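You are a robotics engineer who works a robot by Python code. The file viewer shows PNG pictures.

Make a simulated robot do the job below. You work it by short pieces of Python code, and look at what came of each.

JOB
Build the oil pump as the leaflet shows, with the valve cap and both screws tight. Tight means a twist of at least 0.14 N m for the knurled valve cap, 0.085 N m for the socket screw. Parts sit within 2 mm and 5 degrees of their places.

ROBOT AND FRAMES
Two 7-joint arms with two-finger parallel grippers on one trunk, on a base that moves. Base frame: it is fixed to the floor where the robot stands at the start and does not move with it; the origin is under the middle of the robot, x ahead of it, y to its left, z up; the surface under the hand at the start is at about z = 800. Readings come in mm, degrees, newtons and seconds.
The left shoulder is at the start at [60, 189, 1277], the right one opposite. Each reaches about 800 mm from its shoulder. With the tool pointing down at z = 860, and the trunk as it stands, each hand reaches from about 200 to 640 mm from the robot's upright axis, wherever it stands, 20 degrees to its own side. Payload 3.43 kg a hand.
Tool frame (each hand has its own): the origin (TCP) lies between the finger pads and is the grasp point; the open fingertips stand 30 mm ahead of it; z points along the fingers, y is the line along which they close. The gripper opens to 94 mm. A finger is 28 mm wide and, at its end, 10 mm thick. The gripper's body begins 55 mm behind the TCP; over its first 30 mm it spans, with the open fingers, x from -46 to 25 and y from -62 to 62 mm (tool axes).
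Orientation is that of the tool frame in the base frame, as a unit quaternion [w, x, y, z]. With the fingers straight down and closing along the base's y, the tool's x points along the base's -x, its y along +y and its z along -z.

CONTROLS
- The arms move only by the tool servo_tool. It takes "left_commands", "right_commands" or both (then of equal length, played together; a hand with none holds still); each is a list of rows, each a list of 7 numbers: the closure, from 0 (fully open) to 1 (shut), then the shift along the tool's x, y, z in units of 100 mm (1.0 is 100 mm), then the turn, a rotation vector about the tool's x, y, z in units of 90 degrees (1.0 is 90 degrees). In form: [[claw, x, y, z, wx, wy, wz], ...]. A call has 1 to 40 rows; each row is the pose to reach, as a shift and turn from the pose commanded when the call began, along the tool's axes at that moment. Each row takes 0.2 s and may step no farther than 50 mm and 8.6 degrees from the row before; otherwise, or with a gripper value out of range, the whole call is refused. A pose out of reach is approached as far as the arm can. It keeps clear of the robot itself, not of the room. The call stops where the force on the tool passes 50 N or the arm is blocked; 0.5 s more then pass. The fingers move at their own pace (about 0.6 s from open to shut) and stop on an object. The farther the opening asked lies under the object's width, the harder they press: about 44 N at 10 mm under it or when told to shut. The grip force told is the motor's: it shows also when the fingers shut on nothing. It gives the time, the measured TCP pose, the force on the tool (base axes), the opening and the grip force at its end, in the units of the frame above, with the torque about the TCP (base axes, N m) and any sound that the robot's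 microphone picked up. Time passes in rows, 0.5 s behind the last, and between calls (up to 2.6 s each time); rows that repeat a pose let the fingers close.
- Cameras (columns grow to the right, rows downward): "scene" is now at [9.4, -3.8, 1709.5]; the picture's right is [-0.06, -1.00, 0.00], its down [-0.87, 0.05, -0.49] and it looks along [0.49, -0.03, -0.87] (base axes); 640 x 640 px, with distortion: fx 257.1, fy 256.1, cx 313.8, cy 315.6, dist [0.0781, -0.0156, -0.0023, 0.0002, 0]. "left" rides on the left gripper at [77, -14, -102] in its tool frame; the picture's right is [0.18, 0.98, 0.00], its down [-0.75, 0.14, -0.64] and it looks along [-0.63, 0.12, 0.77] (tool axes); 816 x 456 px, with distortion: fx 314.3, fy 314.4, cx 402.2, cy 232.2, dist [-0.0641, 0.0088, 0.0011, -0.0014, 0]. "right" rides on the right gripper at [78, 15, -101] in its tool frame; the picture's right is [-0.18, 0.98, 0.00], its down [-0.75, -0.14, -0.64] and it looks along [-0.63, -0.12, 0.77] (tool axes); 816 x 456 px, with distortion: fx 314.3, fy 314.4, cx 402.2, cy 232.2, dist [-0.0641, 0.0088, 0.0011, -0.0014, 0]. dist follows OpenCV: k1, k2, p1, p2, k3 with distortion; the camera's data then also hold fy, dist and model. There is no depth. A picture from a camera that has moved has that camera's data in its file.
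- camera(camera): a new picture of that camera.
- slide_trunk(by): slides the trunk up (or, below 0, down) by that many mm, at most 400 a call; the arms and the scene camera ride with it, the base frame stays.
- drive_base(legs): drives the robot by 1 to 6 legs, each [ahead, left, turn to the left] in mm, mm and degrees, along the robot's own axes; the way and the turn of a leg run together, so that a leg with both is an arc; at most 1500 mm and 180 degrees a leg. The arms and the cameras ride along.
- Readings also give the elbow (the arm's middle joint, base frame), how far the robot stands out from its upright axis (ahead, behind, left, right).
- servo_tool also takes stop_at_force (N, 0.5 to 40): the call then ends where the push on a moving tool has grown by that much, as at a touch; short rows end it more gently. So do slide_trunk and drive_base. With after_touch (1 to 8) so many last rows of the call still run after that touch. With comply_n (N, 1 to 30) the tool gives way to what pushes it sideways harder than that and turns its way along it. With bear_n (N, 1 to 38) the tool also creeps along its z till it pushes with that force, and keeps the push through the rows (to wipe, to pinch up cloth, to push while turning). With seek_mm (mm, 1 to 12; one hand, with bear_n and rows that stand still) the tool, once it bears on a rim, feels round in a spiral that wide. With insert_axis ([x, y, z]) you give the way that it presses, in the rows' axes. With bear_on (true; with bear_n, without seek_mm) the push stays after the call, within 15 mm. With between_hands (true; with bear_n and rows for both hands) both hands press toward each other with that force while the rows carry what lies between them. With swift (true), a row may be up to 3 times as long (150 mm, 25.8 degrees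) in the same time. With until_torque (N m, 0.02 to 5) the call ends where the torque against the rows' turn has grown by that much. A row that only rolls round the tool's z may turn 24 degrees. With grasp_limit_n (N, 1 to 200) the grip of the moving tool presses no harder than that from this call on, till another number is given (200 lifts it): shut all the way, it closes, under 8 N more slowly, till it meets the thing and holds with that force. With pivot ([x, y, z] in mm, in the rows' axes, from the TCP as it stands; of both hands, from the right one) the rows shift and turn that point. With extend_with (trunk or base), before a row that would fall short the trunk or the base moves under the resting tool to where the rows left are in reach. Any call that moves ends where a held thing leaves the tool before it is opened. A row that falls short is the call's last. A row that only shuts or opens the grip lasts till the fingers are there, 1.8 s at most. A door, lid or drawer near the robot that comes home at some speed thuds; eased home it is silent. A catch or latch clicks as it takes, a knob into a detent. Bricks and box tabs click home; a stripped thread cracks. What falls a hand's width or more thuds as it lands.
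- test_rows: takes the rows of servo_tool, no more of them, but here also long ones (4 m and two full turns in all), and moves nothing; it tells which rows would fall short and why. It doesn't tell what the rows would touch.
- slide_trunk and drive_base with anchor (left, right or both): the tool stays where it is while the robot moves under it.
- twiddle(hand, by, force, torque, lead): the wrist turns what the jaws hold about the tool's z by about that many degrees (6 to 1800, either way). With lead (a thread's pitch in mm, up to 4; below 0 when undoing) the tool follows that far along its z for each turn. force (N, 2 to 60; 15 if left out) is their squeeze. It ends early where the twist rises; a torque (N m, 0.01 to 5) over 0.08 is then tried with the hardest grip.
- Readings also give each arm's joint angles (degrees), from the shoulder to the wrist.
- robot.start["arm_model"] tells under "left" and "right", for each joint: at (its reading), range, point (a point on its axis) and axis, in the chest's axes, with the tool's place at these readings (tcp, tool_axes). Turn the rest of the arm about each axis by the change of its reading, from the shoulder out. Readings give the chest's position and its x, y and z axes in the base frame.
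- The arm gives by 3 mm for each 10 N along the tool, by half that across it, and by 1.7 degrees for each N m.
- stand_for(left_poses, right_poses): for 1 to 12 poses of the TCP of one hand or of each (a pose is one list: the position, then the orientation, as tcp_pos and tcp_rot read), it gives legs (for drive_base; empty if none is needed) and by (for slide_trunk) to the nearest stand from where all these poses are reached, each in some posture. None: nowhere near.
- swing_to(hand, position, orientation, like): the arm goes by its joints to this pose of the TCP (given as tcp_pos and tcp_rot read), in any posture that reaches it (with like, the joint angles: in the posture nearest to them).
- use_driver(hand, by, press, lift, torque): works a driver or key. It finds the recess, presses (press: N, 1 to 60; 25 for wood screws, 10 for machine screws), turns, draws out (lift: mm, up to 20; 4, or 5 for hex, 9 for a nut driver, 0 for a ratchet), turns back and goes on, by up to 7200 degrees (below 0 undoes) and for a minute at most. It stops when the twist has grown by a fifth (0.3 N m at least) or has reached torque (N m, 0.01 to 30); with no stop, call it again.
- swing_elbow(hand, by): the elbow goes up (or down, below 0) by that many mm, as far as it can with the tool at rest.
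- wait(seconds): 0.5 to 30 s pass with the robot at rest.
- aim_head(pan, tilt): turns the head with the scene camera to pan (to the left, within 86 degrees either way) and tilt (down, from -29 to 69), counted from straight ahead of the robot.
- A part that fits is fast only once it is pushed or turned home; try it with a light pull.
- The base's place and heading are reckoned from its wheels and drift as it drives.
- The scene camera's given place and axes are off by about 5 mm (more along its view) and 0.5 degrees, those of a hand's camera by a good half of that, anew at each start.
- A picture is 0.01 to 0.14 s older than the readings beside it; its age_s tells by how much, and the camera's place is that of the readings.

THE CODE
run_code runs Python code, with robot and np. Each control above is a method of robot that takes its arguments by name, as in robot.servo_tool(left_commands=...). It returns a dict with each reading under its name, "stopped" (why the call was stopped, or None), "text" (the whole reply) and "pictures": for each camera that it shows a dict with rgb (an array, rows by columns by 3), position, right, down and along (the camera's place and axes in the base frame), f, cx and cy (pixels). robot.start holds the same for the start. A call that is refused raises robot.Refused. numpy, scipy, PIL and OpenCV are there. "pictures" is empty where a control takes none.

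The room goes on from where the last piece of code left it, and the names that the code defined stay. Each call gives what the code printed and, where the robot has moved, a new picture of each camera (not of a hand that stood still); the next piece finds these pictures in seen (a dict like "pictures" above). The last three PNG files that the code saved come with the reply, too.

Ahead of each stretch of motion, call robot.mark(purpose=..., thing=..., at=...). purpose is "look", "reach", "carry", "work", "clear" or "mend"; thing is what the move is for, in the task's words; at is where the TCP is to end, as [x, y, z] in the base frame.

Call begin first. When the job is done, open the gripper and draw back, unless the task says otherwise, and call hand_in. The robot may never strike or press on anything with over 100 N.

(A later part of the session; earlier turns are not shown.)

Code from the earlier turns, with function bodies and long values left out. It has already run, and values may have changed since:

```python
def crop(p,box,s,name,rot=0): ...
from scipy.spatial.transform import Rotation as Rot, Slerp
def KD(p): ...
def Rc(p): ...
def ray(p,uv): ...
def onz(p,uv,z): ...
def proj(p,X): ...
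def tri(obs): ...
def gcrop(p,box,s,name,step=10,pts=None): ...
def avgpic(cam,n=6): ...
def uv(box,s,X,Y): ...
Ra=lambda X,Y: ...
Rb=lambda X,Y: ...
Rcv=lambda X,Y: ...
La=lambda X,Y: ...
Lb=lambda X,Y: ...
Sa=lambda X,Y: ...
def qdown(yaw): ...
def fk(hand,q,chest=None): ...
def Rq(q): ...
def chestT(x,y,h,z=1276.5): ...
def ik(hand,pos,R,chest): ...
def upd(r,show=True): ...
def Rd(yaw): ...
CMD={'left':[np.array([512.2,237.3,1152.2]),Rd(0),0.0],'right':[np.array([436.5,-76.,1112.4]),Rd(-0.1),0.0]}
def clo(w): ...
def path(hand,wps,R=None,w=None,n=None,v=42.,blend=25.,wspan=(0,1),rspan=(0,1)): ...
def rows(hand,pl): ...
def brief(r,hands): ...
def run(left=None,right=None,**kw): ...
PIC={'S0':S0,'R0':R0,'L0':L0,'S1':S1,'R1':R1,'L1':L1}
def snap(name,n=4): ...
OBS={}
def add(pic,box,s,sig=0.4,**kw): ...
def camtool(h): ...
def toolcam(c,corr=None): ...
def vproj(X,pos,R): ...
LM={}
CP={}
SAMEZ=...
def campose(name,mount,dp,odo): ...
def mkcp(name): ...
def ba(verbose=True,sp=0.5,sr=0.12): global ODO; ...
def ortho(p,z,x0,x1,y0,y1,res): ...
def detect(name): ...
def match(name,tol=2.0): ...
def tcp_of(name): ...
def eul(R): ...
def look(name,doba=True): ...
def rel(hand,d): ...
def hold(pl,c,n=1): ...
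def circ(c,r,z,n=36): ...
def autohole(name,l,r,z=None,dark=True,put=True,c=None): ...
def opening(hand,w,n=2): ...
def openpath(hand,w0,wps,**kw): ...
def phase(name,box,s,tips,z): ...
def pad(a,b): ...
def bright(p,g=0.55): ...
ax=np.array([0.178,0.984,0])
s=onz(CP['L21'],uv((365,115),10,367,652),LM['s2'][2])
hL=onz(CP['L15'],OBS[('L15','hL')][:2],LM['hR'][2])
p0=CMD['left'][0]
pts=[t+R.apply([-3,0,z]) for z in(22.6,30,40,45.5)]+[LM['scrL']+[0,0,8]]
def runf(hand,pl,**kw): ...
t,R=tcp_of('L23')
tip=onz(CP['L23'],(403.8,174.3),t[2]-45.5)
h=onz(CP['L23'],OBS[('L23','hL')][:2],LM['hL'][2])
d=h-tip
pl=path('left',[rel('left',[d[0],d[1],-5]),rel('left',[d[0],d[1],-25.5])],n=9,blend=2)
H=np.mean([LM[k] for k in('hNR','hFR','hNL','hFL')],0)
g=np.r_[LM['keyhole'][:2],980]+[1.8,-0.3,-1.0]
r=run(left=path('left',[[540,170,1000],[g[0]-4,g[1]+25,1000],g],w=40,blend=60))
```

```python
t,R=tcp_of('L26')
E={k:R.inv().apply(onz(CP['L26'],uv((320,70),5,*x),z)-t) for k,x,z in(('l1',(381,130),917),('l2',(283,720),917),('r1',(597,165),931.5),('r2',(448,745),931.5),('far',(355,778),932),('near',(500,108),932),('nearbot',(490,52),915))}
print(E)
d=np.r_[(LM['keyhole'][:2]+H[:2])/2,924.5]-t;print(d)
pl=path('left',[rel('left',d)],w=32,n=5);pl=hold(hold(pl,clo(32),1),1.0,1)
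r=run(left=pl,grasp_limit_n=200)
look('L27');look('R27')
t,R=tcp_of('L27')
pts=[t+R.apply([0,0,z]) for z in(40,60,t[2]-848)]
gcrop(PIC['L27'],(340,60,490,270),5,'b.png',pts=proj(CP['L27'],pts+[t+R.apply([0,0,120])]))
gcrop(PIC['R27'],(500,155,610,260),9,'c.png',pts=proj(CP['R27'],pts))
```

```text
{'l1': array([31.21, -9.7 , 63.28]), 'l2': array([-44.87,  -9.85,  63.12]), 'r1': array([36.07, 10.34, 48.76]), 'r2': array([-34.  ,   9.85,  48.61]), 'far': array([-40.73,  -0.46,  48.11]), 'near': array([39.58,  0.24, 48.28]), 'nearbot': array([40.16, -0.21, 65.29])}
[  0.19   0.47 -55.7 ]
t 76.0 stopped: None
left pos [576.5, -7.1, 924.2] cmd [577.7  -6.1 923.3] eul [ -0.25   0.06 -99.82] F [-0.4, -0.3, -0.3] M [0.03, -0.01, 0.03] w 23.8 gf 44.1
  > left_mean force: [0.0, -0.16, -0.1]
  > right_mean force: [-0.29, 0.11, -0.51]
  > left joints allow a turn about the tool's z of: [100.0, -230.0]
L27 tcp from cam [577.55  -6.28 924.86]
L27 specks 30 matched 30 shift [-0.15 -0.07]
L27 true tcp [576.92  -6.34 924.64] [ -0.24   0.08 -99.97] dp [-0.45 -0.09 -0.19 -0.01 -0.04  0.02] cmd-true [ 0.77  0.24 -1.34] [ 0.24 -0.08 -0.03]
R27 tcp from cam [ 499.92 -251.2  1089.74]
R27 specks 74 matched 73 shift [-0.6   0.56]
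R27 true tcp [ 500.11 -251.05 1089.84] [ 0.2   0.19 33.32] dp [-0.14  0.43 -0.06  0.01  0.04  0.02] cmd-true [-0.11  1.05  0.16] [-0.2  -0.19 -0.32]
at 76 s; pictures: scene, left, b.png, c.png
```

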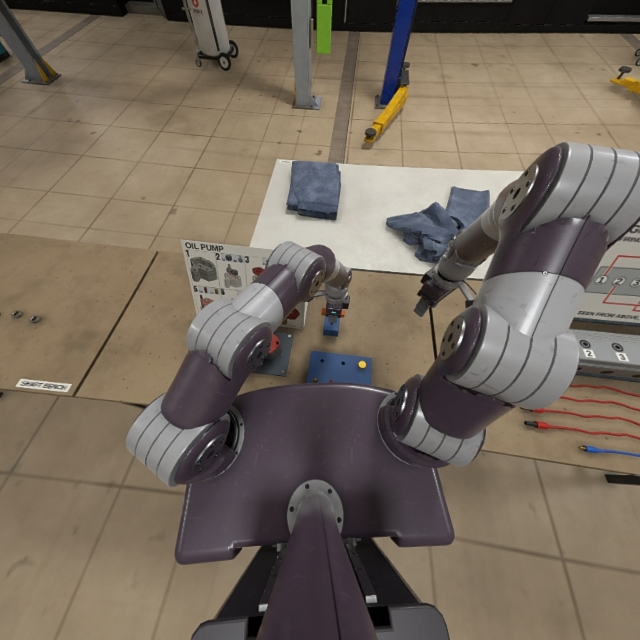

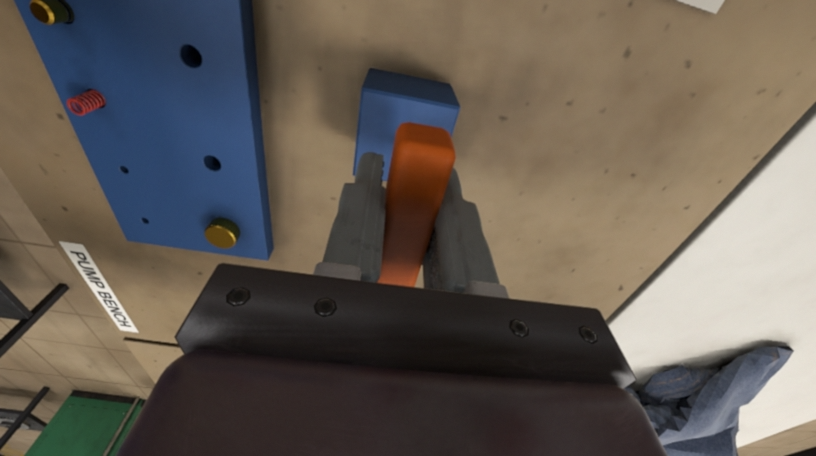

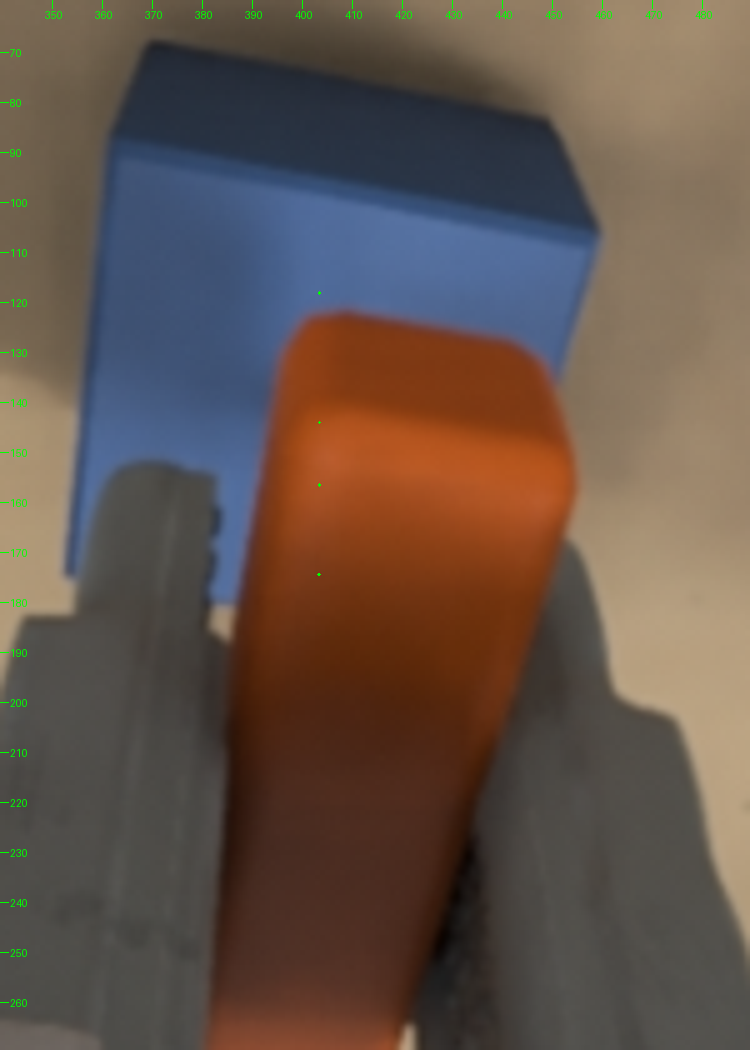

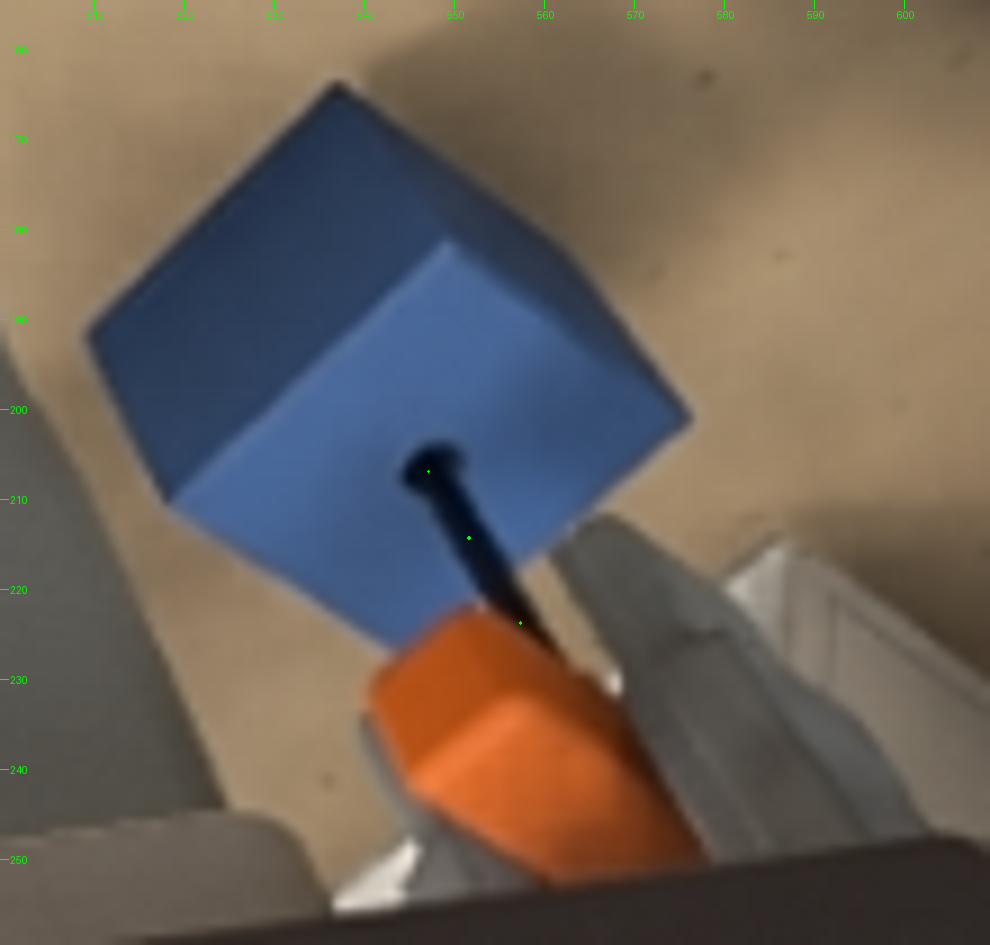

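```python
KEYCMD=[CMD['left'][0].copy(),CMD['left'][1]]
robot.mark(purpose='carry',thing='T-handle hex key',at=[494,189,1015])
r=run(left=path('left',[rel('left',[0,0,75])],n=5))
look('L28');look('R28')
p0=CMD['left'][0];g=np.r_[LM['scrR'][:2],1026]+[1.5,-0.5,-1.0]
r=run(left=path('left',[[p0[0]-15,p0[1]+40,1050],[g[0],g[1],1050],g],blend=30))
look('L29');look('R29')
t,R=tcp_of('L28');pts=[t+R.apply([0,0,z]) for z in(80,100,110,120)]
gcrop(PIC['R28'],(525,190,595,260),12,'a.png',step=5,pts=proj(CP['R28'],pts))
t,R=tcp_of('L29');pts=[t+R.apply([0,0,z]) for z in(80,100,110,120)]+[np.r_[LM['scrR'][:2],886.5]]
gcrop(bright(PIC['L29'],.7),(370,70,440,140),12,'b.png',step=5,pts=proj(CP['L29'],pts))
gcrop(PIC['R29'],(690,205,770,275),12,'c.png',step=5,pts=proj(CP['R29'],pts))
```

```text
t 77.4 stopped: None
left pos [574.5, -8.0, 999.7] cmd [577.7  -6.1 998.3] eul [ -0.25   0.06 -99.82] F [0.1, -0.9, -1.0] M [-0.01, -0.03, 0.0] w 23.5 gf 43.4
  > left joints allow a turn about the tool's z of: [100.0, -230.0]
L28 tcp from cam [576.15  -5.58 998.86]
L28 specks 42 matched 39 shift [ 0.26 -1.66]
L28 true tcp [576.07  -6.31 999.89] [ -0.2    0.02 -99.97] dp [ 0.05 -0.64  0.96 -0.06 -0.04  0.05] cmd-true [ 1.63  0.21 -1.59] [ 0.2  -0.02 -0.03]
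R28 tcp from cam [ 500.02 -251.2  1089.64]
R28 specks 75 matched 75 shift [-0.61  0.65]
R28 true tcp [ 500.16 -251.07 1089.81] [ 0.21  0.19 33.32] dp [-0.17  0.4   0.02  0.01  0.04  0.02] cmd-true [-0.16  1.07  0.19] [-0.21 -0.19 -0.32]
t 79.7 stopped: None
left pos [494.4, 187.9, 1024.7] cmd [ 495.77  188.96 1025.  ] eul [ -0.32  -0.03 -99.98] F [0.4, -0.3, -0.9] M [-0.01, -0.02, 0.02] w 23.5 gf 44.1
  > left joints allow a turn about the tool's z of: [80.0, -250.0]
L29 tcp from cam [ 492.97  188.99 1025.46]
L29 specks 27 matched 25 shift [1.47 0.14]
L29 true tcp [ 493.72  189.61 1025.79] [ -0.24   0.1  -99.94] dp [ 0.52  0.41  0.48 -0.03 -0.14  0.01] cmd-true [ 2.05 -0.65 -0.79] [ 0.24 -0.1  -0.06]
R29 tcp from cam [ 500.32 -251.   1089.64]
R29 specks 75 matched 75 shift [-0.46  0.55]
R29 true tcp [ 500.53 -250.89 1089.73] [ 0.2   0.2  33.33] dp [-0.1   0.39 -0.05  0.01  0.03  0.02] cmd-true [-0.53  0.89  0.27] [-0.2  -0.2  -0.33]
at 80 s; pictures: scene, left, a.png, b.png, c.png
```

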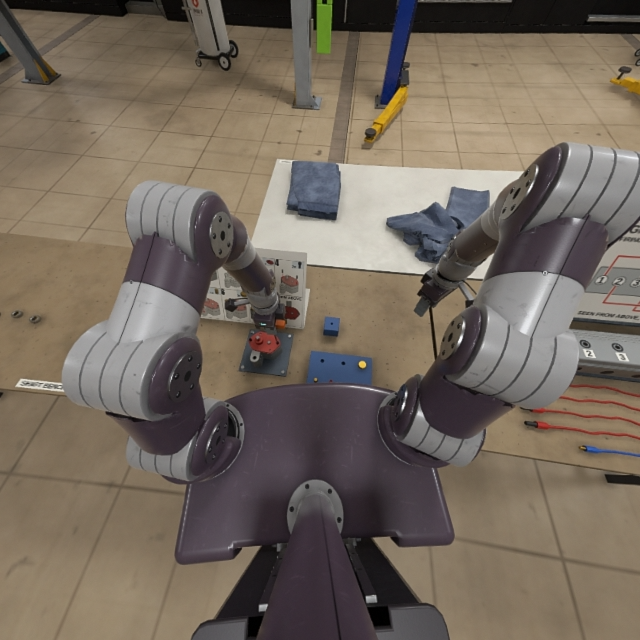

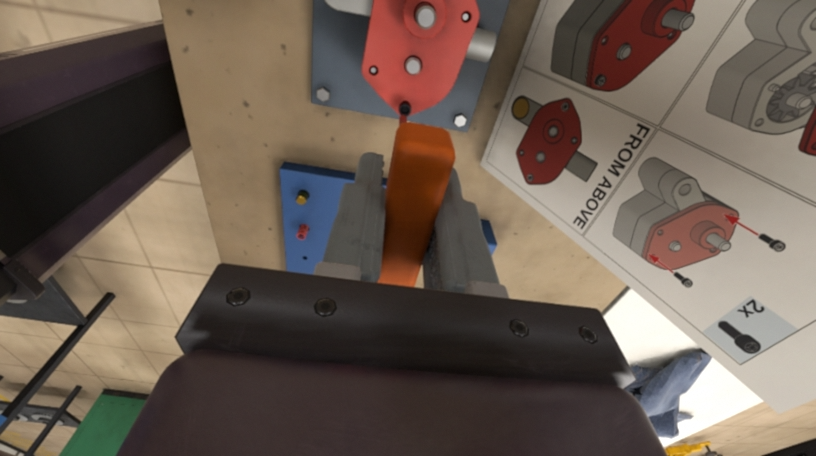

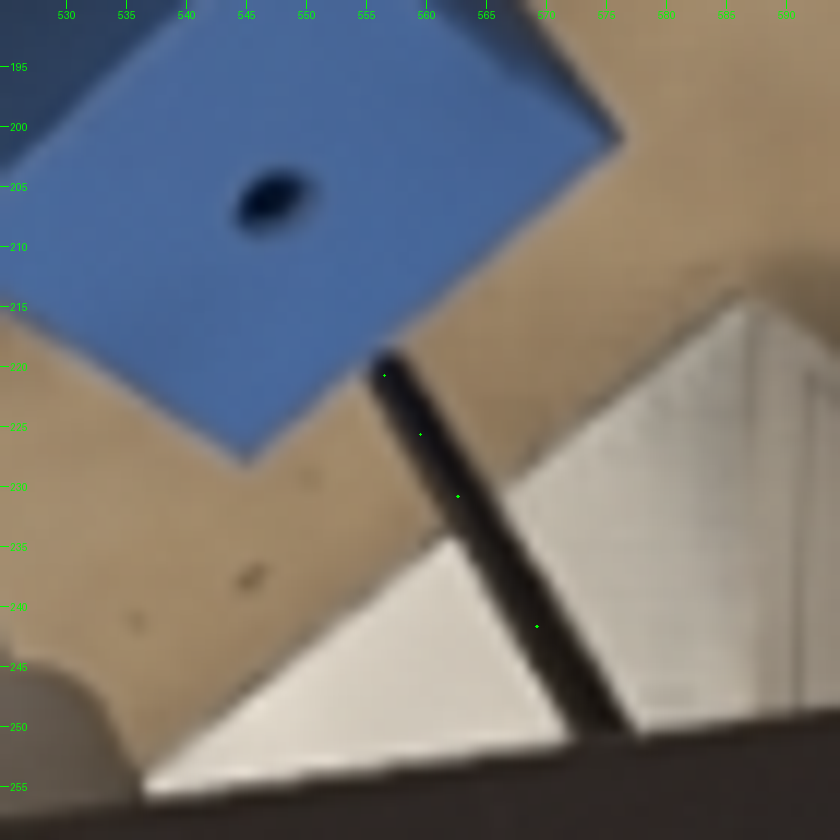

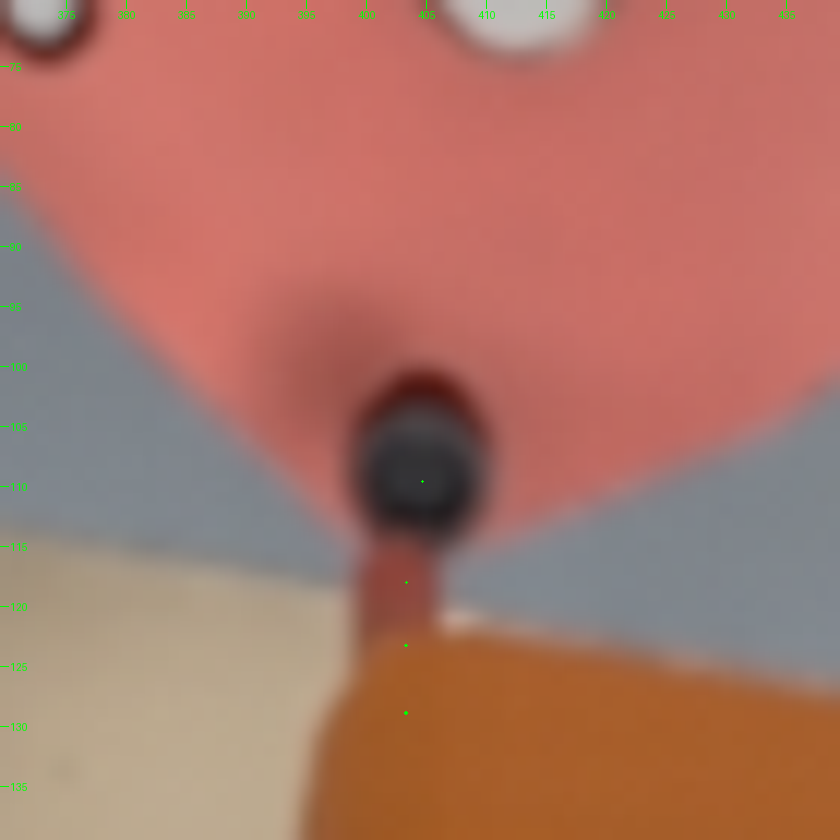

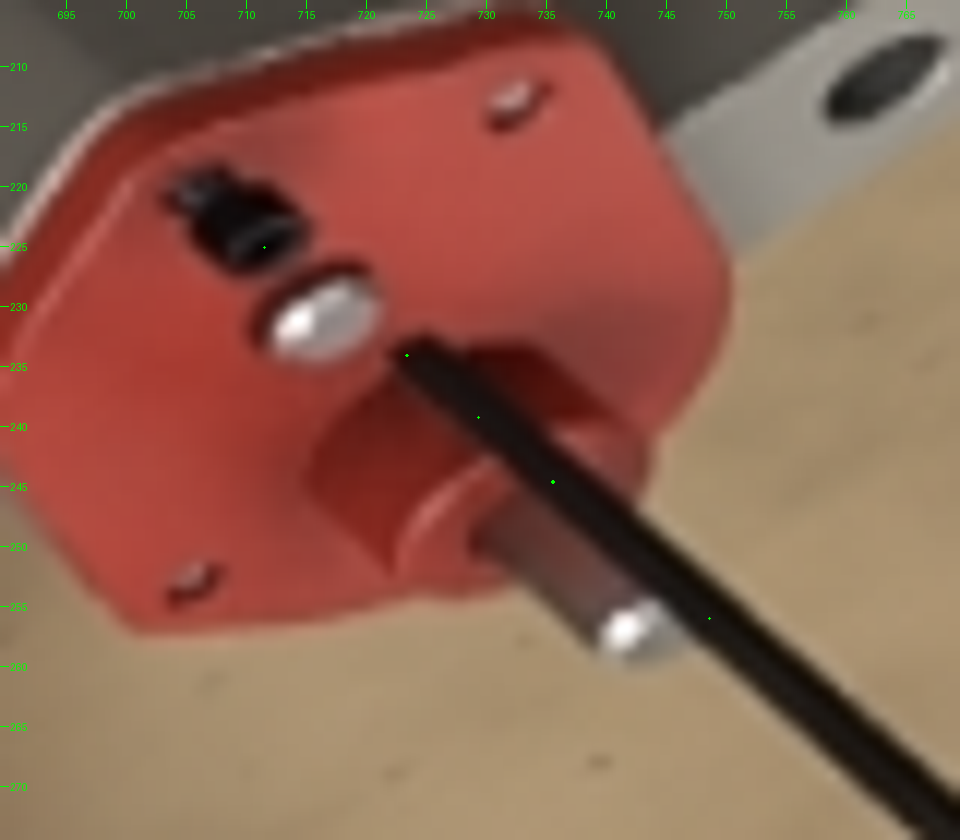

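```python
t,R=tcp_of('L29')
tip,e=tri([(CP['L29'],(402.6,117.5)),(CP['R29'],(724.2,233.8))]);hd,e2=tri([(CP['L29'],(404.3,108.8)),(CP['R29'],(711.5,225))])
TIP=R.inv().apply(tip-t);print(tip,e,hd,e2,TIP,LM['scrR'],tri([(CP['L20'],uv((365,115),10,399,492)),(CP['R29'],(711.5,225))]))
dR=Rot.from_euler('xy',[0.22,-0.05],degrees=True)
tgt=np.r_[(hd[:2]+LM['scrR'][:2])/2,hd[2]+5]
d=tgt-(t+(dR*R).apply(TIP));print(d)
r=run(left=path('left',[rel('left',d+[0,0,-0.5])],R=dR*CMD['left'][1],n=3))
look('L30');look('R30')
t,R=tcp_of('L30');print('tip',t+R.apply(TIP),tgt);pts=[t+R.apply(TIP),hd]
gcrop(PIC['R30'],(690,205,770,275),12,'c.png',step=5,pts=proj(CP['R30'],pts))
gcrop(bright(PIC['L30'],.7),(370,70,440,140),12,'b.png',step=5,pts=proj(CP['L30'],pts))
```

```text
[492.6  190.33 905.82] [0.12, 0.12] [494.06 189.91 886.06] [0.17, 0.17] [  0.31  -0.72 119.98] [494.23 189.45 867.71] (array([494.28, 189.5 , 886.32]), [0.1, 0.1])
[  1.44  -1.11 -14.76]
t 80.8 stopped: None
left pos [495.8, 187.6, 1012.0] cmd [ 497.22  187.85 1009.74] eul [ -0.01   0.16 -99.82] F [0.2, 0.1, -1.1] M [0.01, 0.0, 0.0] w 23.5 gf 44.0
  > left joints allow a turn about the tool's z of: [90.0, -250.0]
L30 tcp from cam [ 496.79  189.33 1010.38]
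L30 specks 25 matched 24 shift [-1.15 -0.92]
L30 true tcp [ 496.1   189.02 1011.02] [  0.05   0.13 -99.91] dp [-0.65 -0.23  0.58 -0.04  0.02 -0.03] cmd-true [ 1.11 -1.17 -1.28] [-0.04  0.1  -0.09]
R30 tcp from cam [ 499.72 -250.8  1089.84]
R30 specks 74 matched 74 shift [-0.46  0.55]
R30 true tcp [ 499.98 -250.79 1090.02] [ 0.18  0.19 33.32] dp [-0.09  0.32  0.01  0.01  0.04  0.01] cmd-true [ 0.02  0.79 -0.02] [-0.18 -0.19 -0.32]
tip [495.59 189.7  891.04] [494.15 189.68 891.06]
at 81 s; pictures: scene, left, c.png, b.png
```

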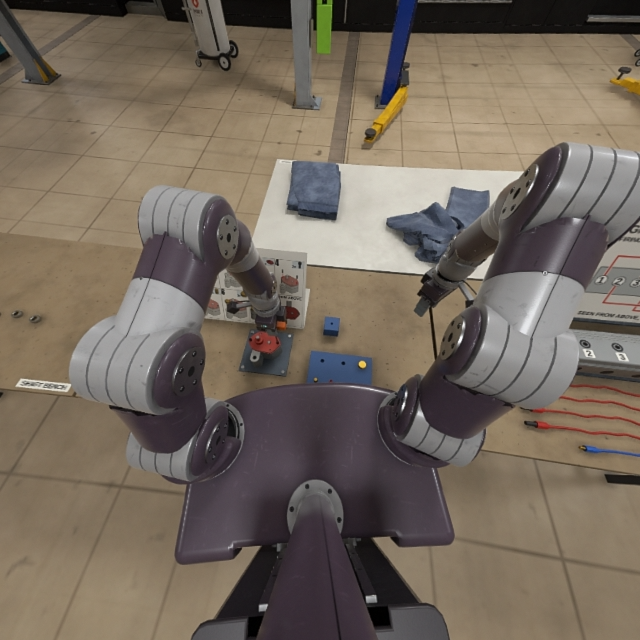

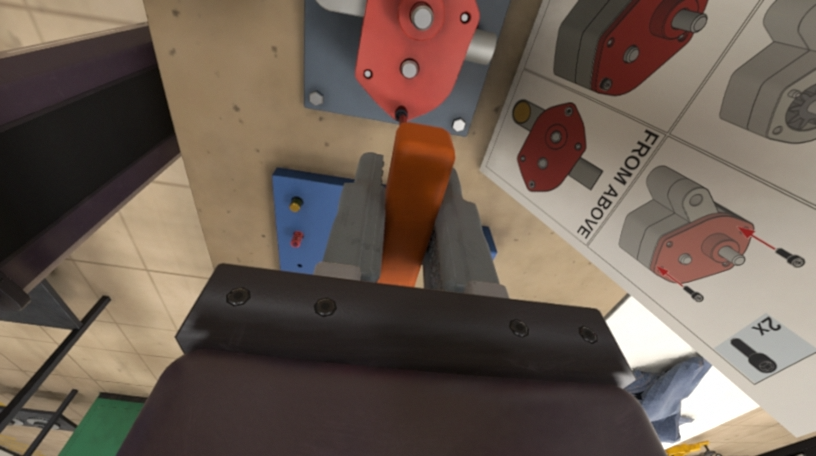

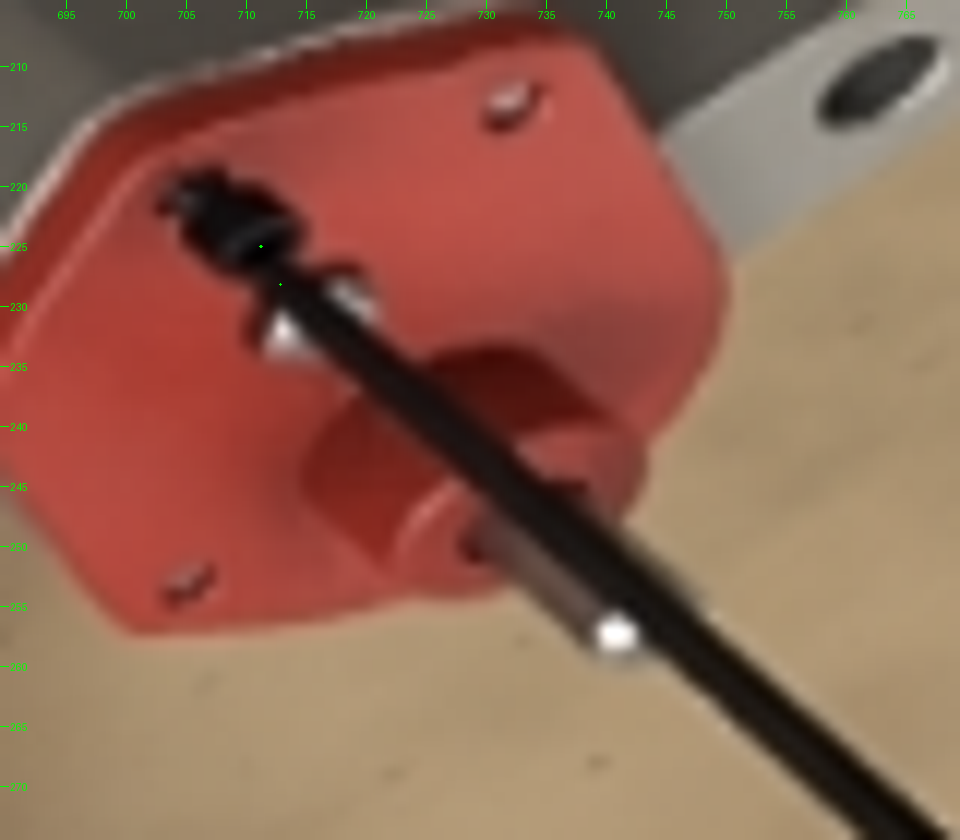

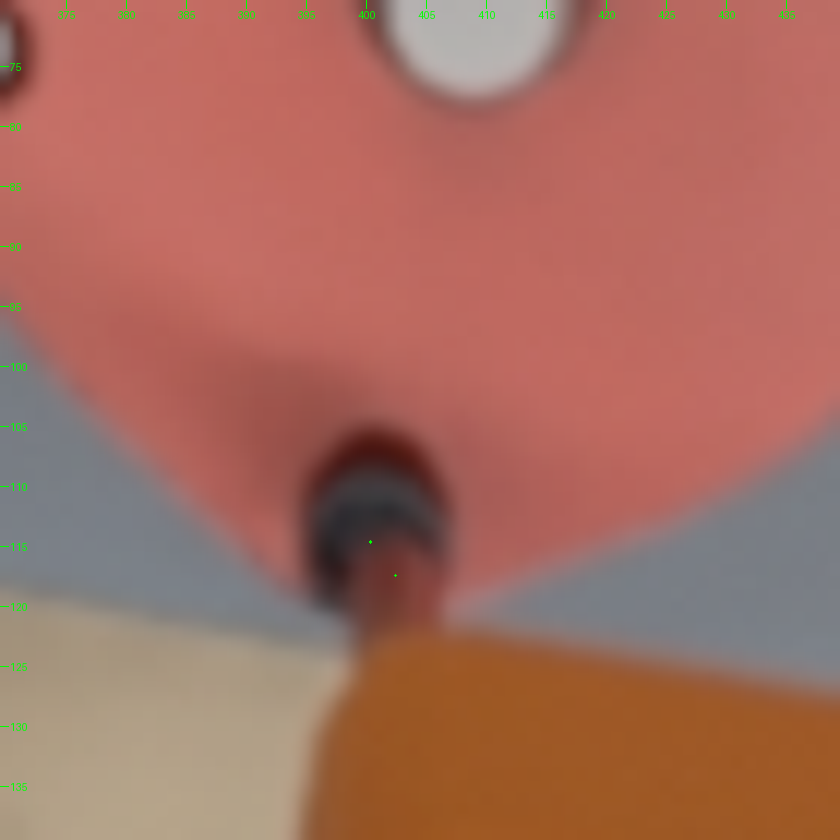

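```python
robot.mark(purpose='work',thing='right socket screw',at=[495,189,999])
r=run(left=path('left',[rel('left',[-1.3,0,-0.5])],n=1))
r=upd(robot.use_driver(hand='left',by=2500,press=10,lift=5,torque=0.17))
look('L31');look('R31')
t,R=tcp_of('L31');print('tip',t+R.apply(TIP));pts=[t+R.apply(TIP),hd,LM['hR']]
gcrop(PIC['R31'],(690,205,770,275),12,'c.png',step=5,pts=proj(CP['R31'],pts))
gcrop(bright(PIC['L31'],.7),(370,80,440,150),12,'b.png',step=5,pts=proj(CP['L31'],pts))
```

```text
t 81.4 stopped: None
left pos [493.4, 187.1, 1009.7] cmd [ 495.92  187.85 1009.24] eul [  0.15   0.18 -99.82] F [-0.3, -1.0, -1.0] M [0.0, 0.02, -0.01] w 23.5 gf 43.5
  > left joints allow a turn about the tool's z of: [90.0, -250.0]
time: 135.9
left_tcp_pos: [490.7, 189.6, 1007.5]
left_tcp_rot: [0.002, 0.964, 0.266, -0.004]
left_ft_force: [-0.2, -0.5, -0.4]
left_moment: [-0.08, -0.02, -0.01]
left_grip_width: 23.5
left_grip_force: 43.7
left_joint angles: [-15.2, 20.4, 41.9, 102.5, 1.2, 15.4, -135.1]
left_elbow: [388.4, 218.1, 1469.2]
right_tcp_pos: [499.3, -251.9, 1089.6]
right_tcp_rot: [-0.003, -0.289, 0.957, 0.001]
right_ft_force: [-0.7, -0.9, -0.2]
right_moment: [0.0, 0.01, 0.0]
right_grip_width: 39.9
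right_grip_force: 0.0
right_joint angles: [25.1, 17.6, 26.4, 106.6, -0.3, 29.5, -58.3]
right_elbow: [353.2, -184.2, 1514.8]
trunk travel left (down, up): [-845.0, 145.0]
robot x, y, heading: [127.2, 83.8, -0.1]
stands out: [451.0, 254.0, 269.0, 390.0]
chest position: [128.1, 84.8, 1272.6]
chest axes: [[1.0, 0.0007, -0.0014], [-0.0007, 1.0, 0.0005], [0.0014, -0.0005, 1.0]]
head pan, tilt: [-3.2, 60.5]
turned: 612.0
L31 tcp from cam [ 492.    190.89 1008.5 ]
L31 specks 58 matched 57 shift [ 0.39 -0.49]
L31 true tcp [ 492.56  190.99 1008.57] [   0.07   -0.31 -149.12] dp [ 0.27 -0.09  0.33 -0.01 -0.04 -0.02] cmd-true [ 3.35 -3.14  0.67] [-0.06  0.53 49.12]
R31 tcp from cam [ 499.82 -250.6  1090.04]
R31 specks 76 matched 76 shift [-0.49  0.54]
R31 true tcp [ 499.97 -250.63 1090.24] [ 0.17  0.19 33.32] dp [-0.2   0.3   0.04  0.01  0.03  0.01] cmd-true [ 0.03  0.63 -0.24] [-0.17 -0.19 -0.32]
tip [491.98 191.31 888.59]
at 136 s; pictures: scene, left, c.png, b.png
```

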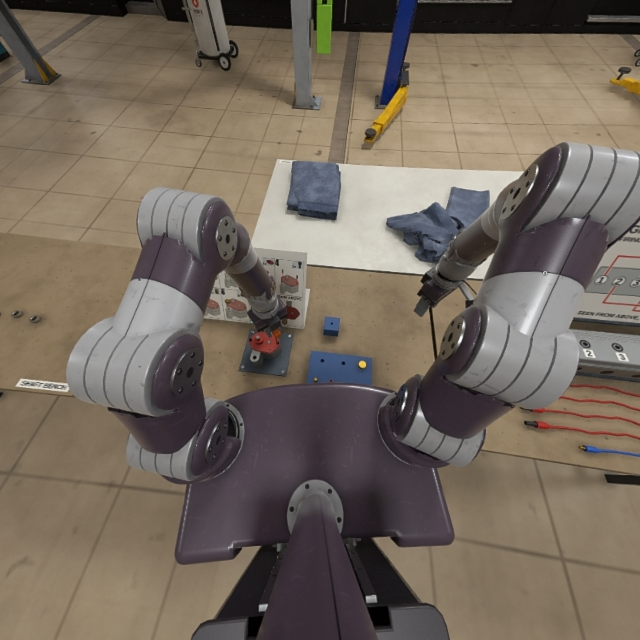

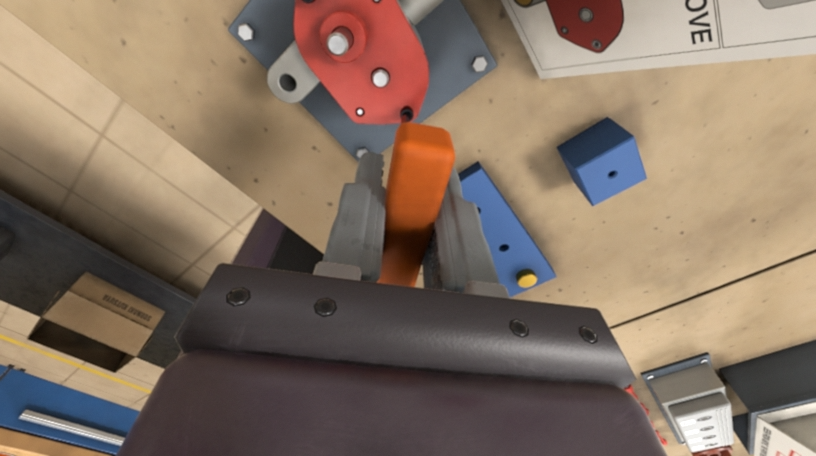

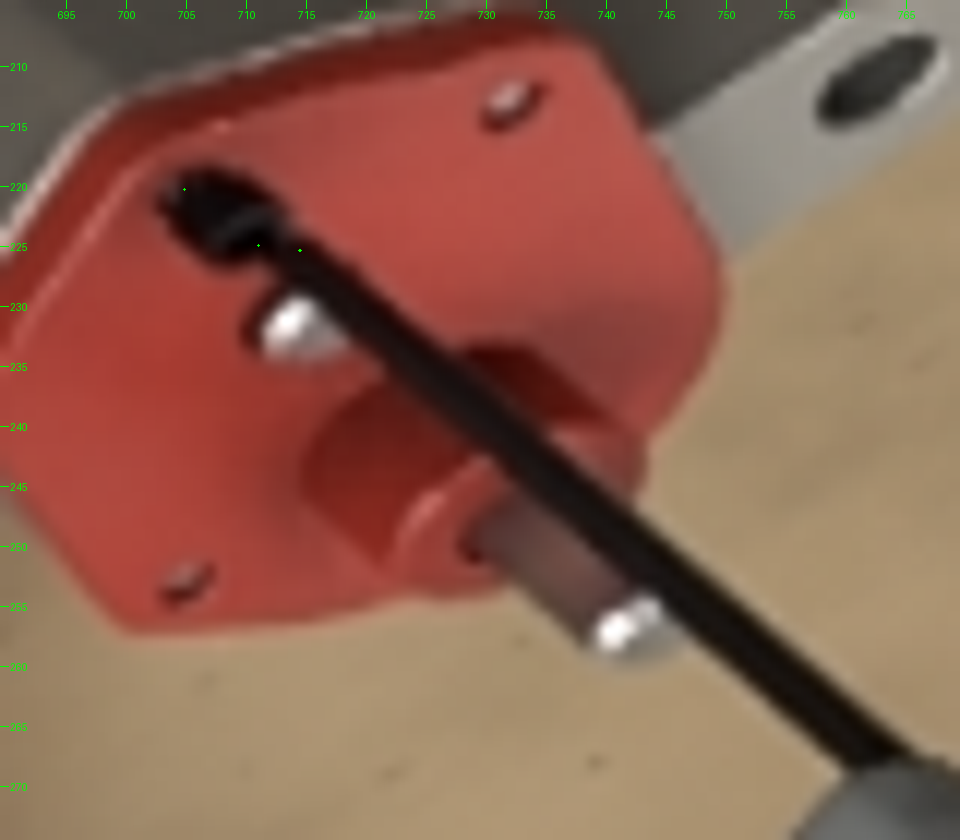

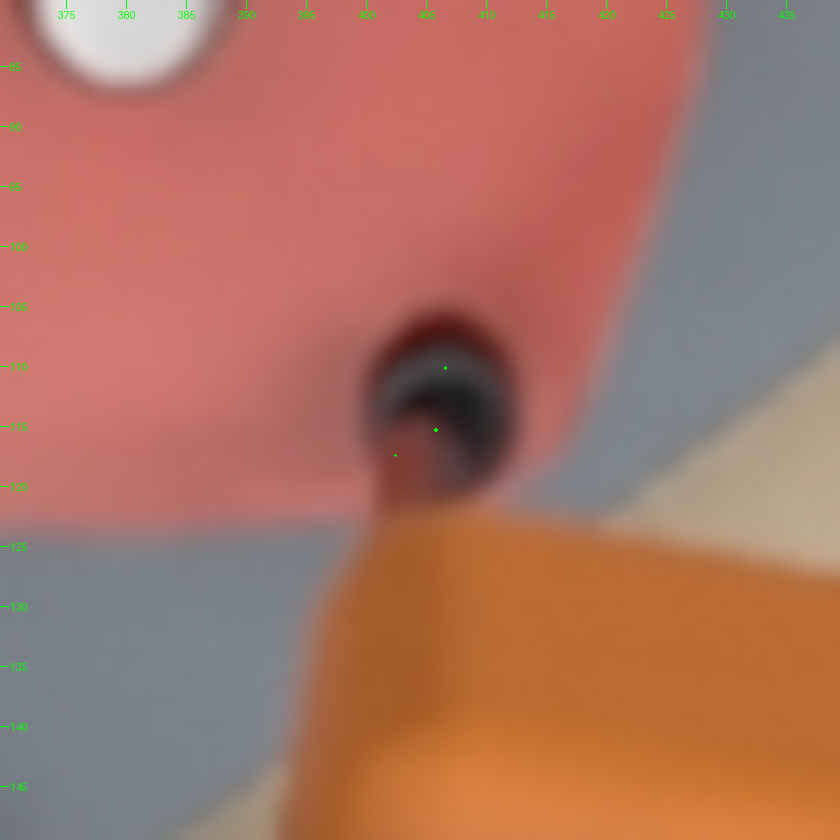

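```python
t,R=tcp_of('L31')
tip,e=tri([(CP['L31'],(404.0,117.7)),(CP['R31'],(714.1,225.6))]);hd,e2=tri([(CP['L31'],(406.1,114.4)),(CP['R31'],(709.9,224.0))])
TIP=R.inv().apply(tip-t);print(tip,e,hd,e2,TIP,r['stopped'])
CMD['left']=[t.copy(),R,1.0]
Rn=Rd(eul(R)[2]+120);tgt=np.r_[LM['scrR'][:2],hd[2]+5]
r=run(left=path('left',[tgt-Rn.apply(TIP)],R=Rn,n=8))
look('L32');look('R32')
t,R=tcp_of('L32');print('tip',t+R.apply(TIP),tgt);pts=[t+R.apply(TIP),hd]
gcrop(PIC['R32'],(690,205,770,275),12,'c.png',step=5,pts=proj(CP['R32'],pts))
gcrop(bright(PIC['L32'],.7),(370,80,440,150),12,'b.png',step=5,pts=proj(CP['L32'],pts))
```

```text
[492.54 190.5  888.97] [0.15, 0.15] [494.11 189.73 884.06] [0.05, 0.05] [  0.37   0.27 119.6 ] None
t 138.1 stopped: None
left pos [495.2, 187.9, 1008.6] cmd [ 494.44  189.04 1008.66] eul [ -0.25   0.05 -29.32] F [-0.4, 0.3, 0.3] M [0.0, 0.05, -0.03] w 23.5 gf 43.7
  > left joints allow a turn about the tool's z of: [150.0, -180.0]
L32 tcp from cam [ 495.19  188.15 1008.07]
L32 specks 52 matched 49 shift [ 0.24 -0.57]
L32 true tcp [ 494.83  188.47 1008.42] [ -0.35   0.11 -29.3 ] dp [-0.2   0.39  0.44 -0.06 -0.03  0.01] cmd-true [-0.39  0.58  0.24] [ 0.35 -0.11  0.17]
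R32 tcp from cam [ 499.82 -250.7  1089.84]
R32 specks 77 matched 77 shift [-0.41  0.47]
R32 true tcp [ 500.07 -250.79 1089.99] [ 0.18  0.19 33.32] dp [-0.1   0.22 -0.01  0.02  0.03  0.01] cmd-true [-0.07  0.79  0.01] [-0.18 -0.19 -0.32]
tip [494.1  188.35 888.82] [494.25 189.46 889.06]
at 138 s; pictures: scene, left, c.png, b.png
```

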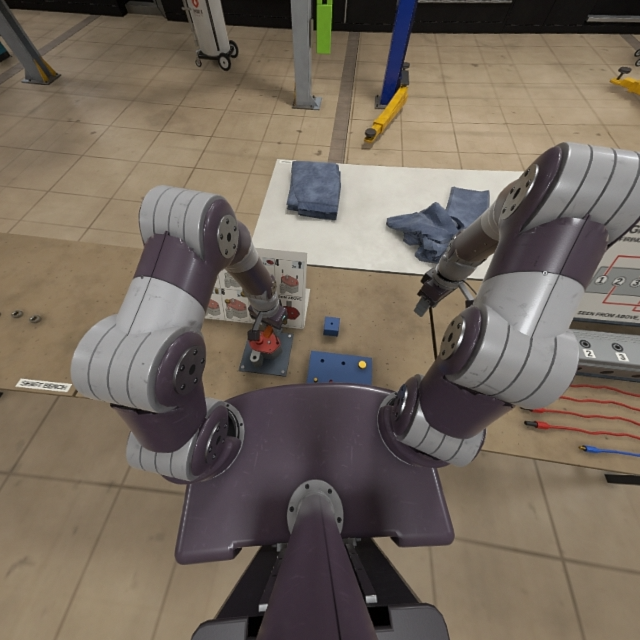

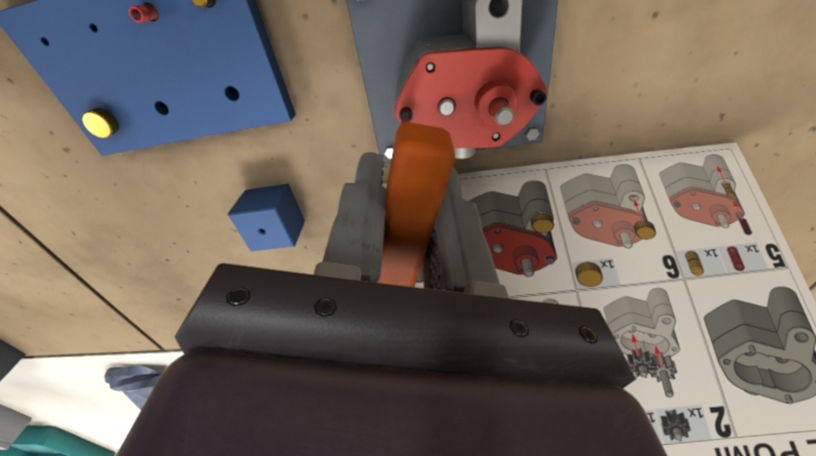

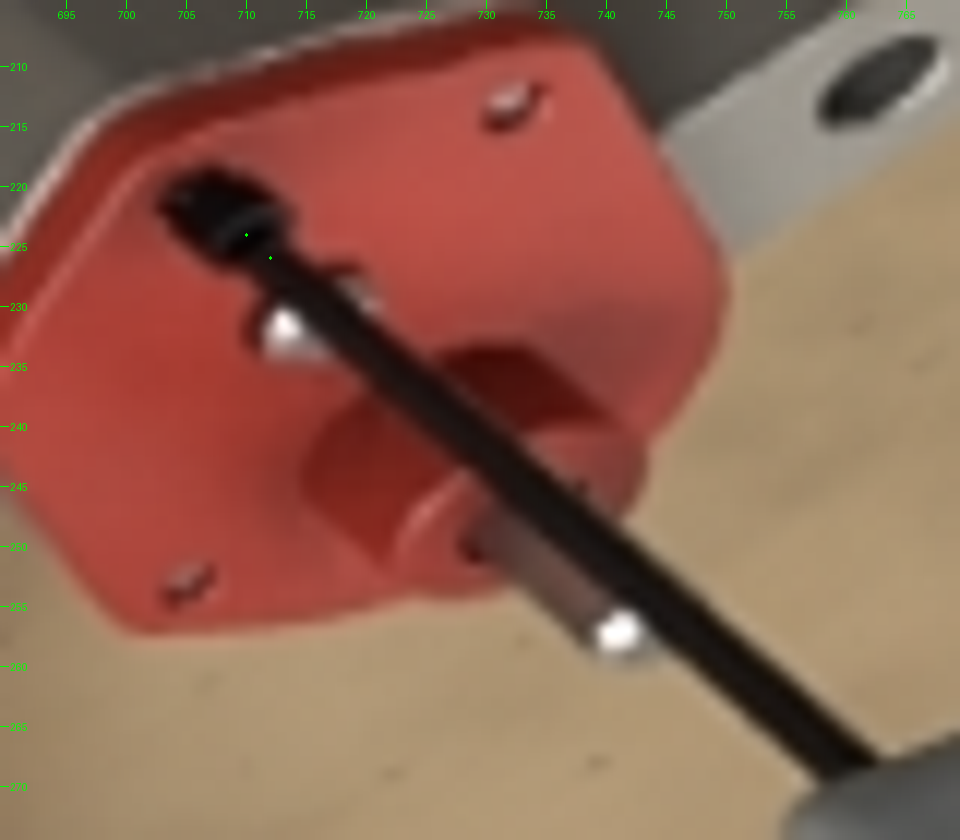

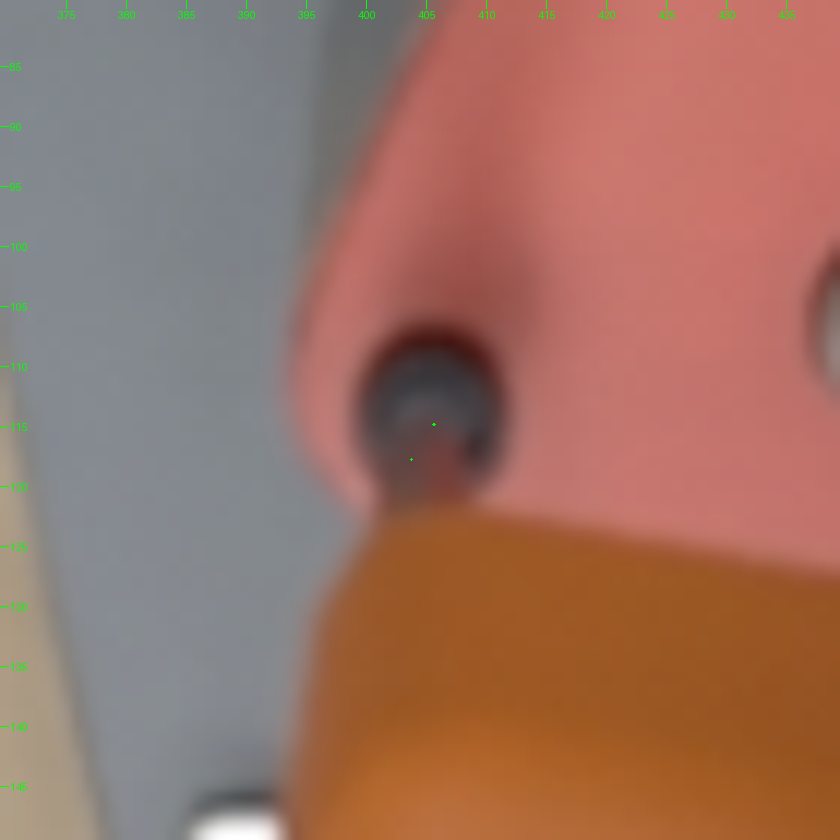

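```python
def drive(**kw):
    r=upd(robot.use_driver(hand='left',press=10,lift=5,**kw),False);brief(r,['left']);return r
r=drive(by=2000,torque=0.17)
look('L33');look('R33')
t,R=tcp_of('L33');print('tip',t+R.apply(TIP));pts=[t+R.apply(TIP),hd,LM['hR']]
gcrop(PIC['R33'],(690,205,770,275),12,'c.png',step=5,pts=proj(CP['R33'],pts))
gcrop(bright(PIC['L33'],.7),(370,80,440,150),12,'b.png',step=5,pts=proj(CP['L33'],pts))
```

```text
t 187.5 stopped: None
left pos [492.3, 188.8, 1006.8] cmd [ 494.44  189.04 1008.66] eul [  -0.36   -0.37 -144.83] F [0.6, -0.2, 0.0] M [0.01, -0.04, 0.01] w 23.5 gf 44.0
  > turned: 604.0
L33 tcp from cam [ 494.22  190.25 1007.01]
L33 specks 56 matched 54 shift [-0.32 -0.18]
L33 true tcp [ 494.18  189.98 1007.21] [  -0.23   -0.41 -144.9 ] dp [-0.05 -0.11  0.11 -0.    0.   -0.05] cmd-true [ 0.27 -0.94  1.45] [  0.23   0.41 115.77]
R33 tcp from cam [ 499.92 -250.8  1089.94]
R33 specks 74 matched 74 shift [-0.52  0.44]
R33 true tcp [ 500.06 -250.87 1090.1 ] [ 0.18  0.19 33.32] dp [-0.21  0.24 -0.    0.01  0.03  0.01] cmd-true [-0.06  0.87 -0.1 ] [-0.18 -0.19 -0.32]
tip [493.66 189.88 887.61]
at 188 s; pictures: scene, left, c.png, b.png
```

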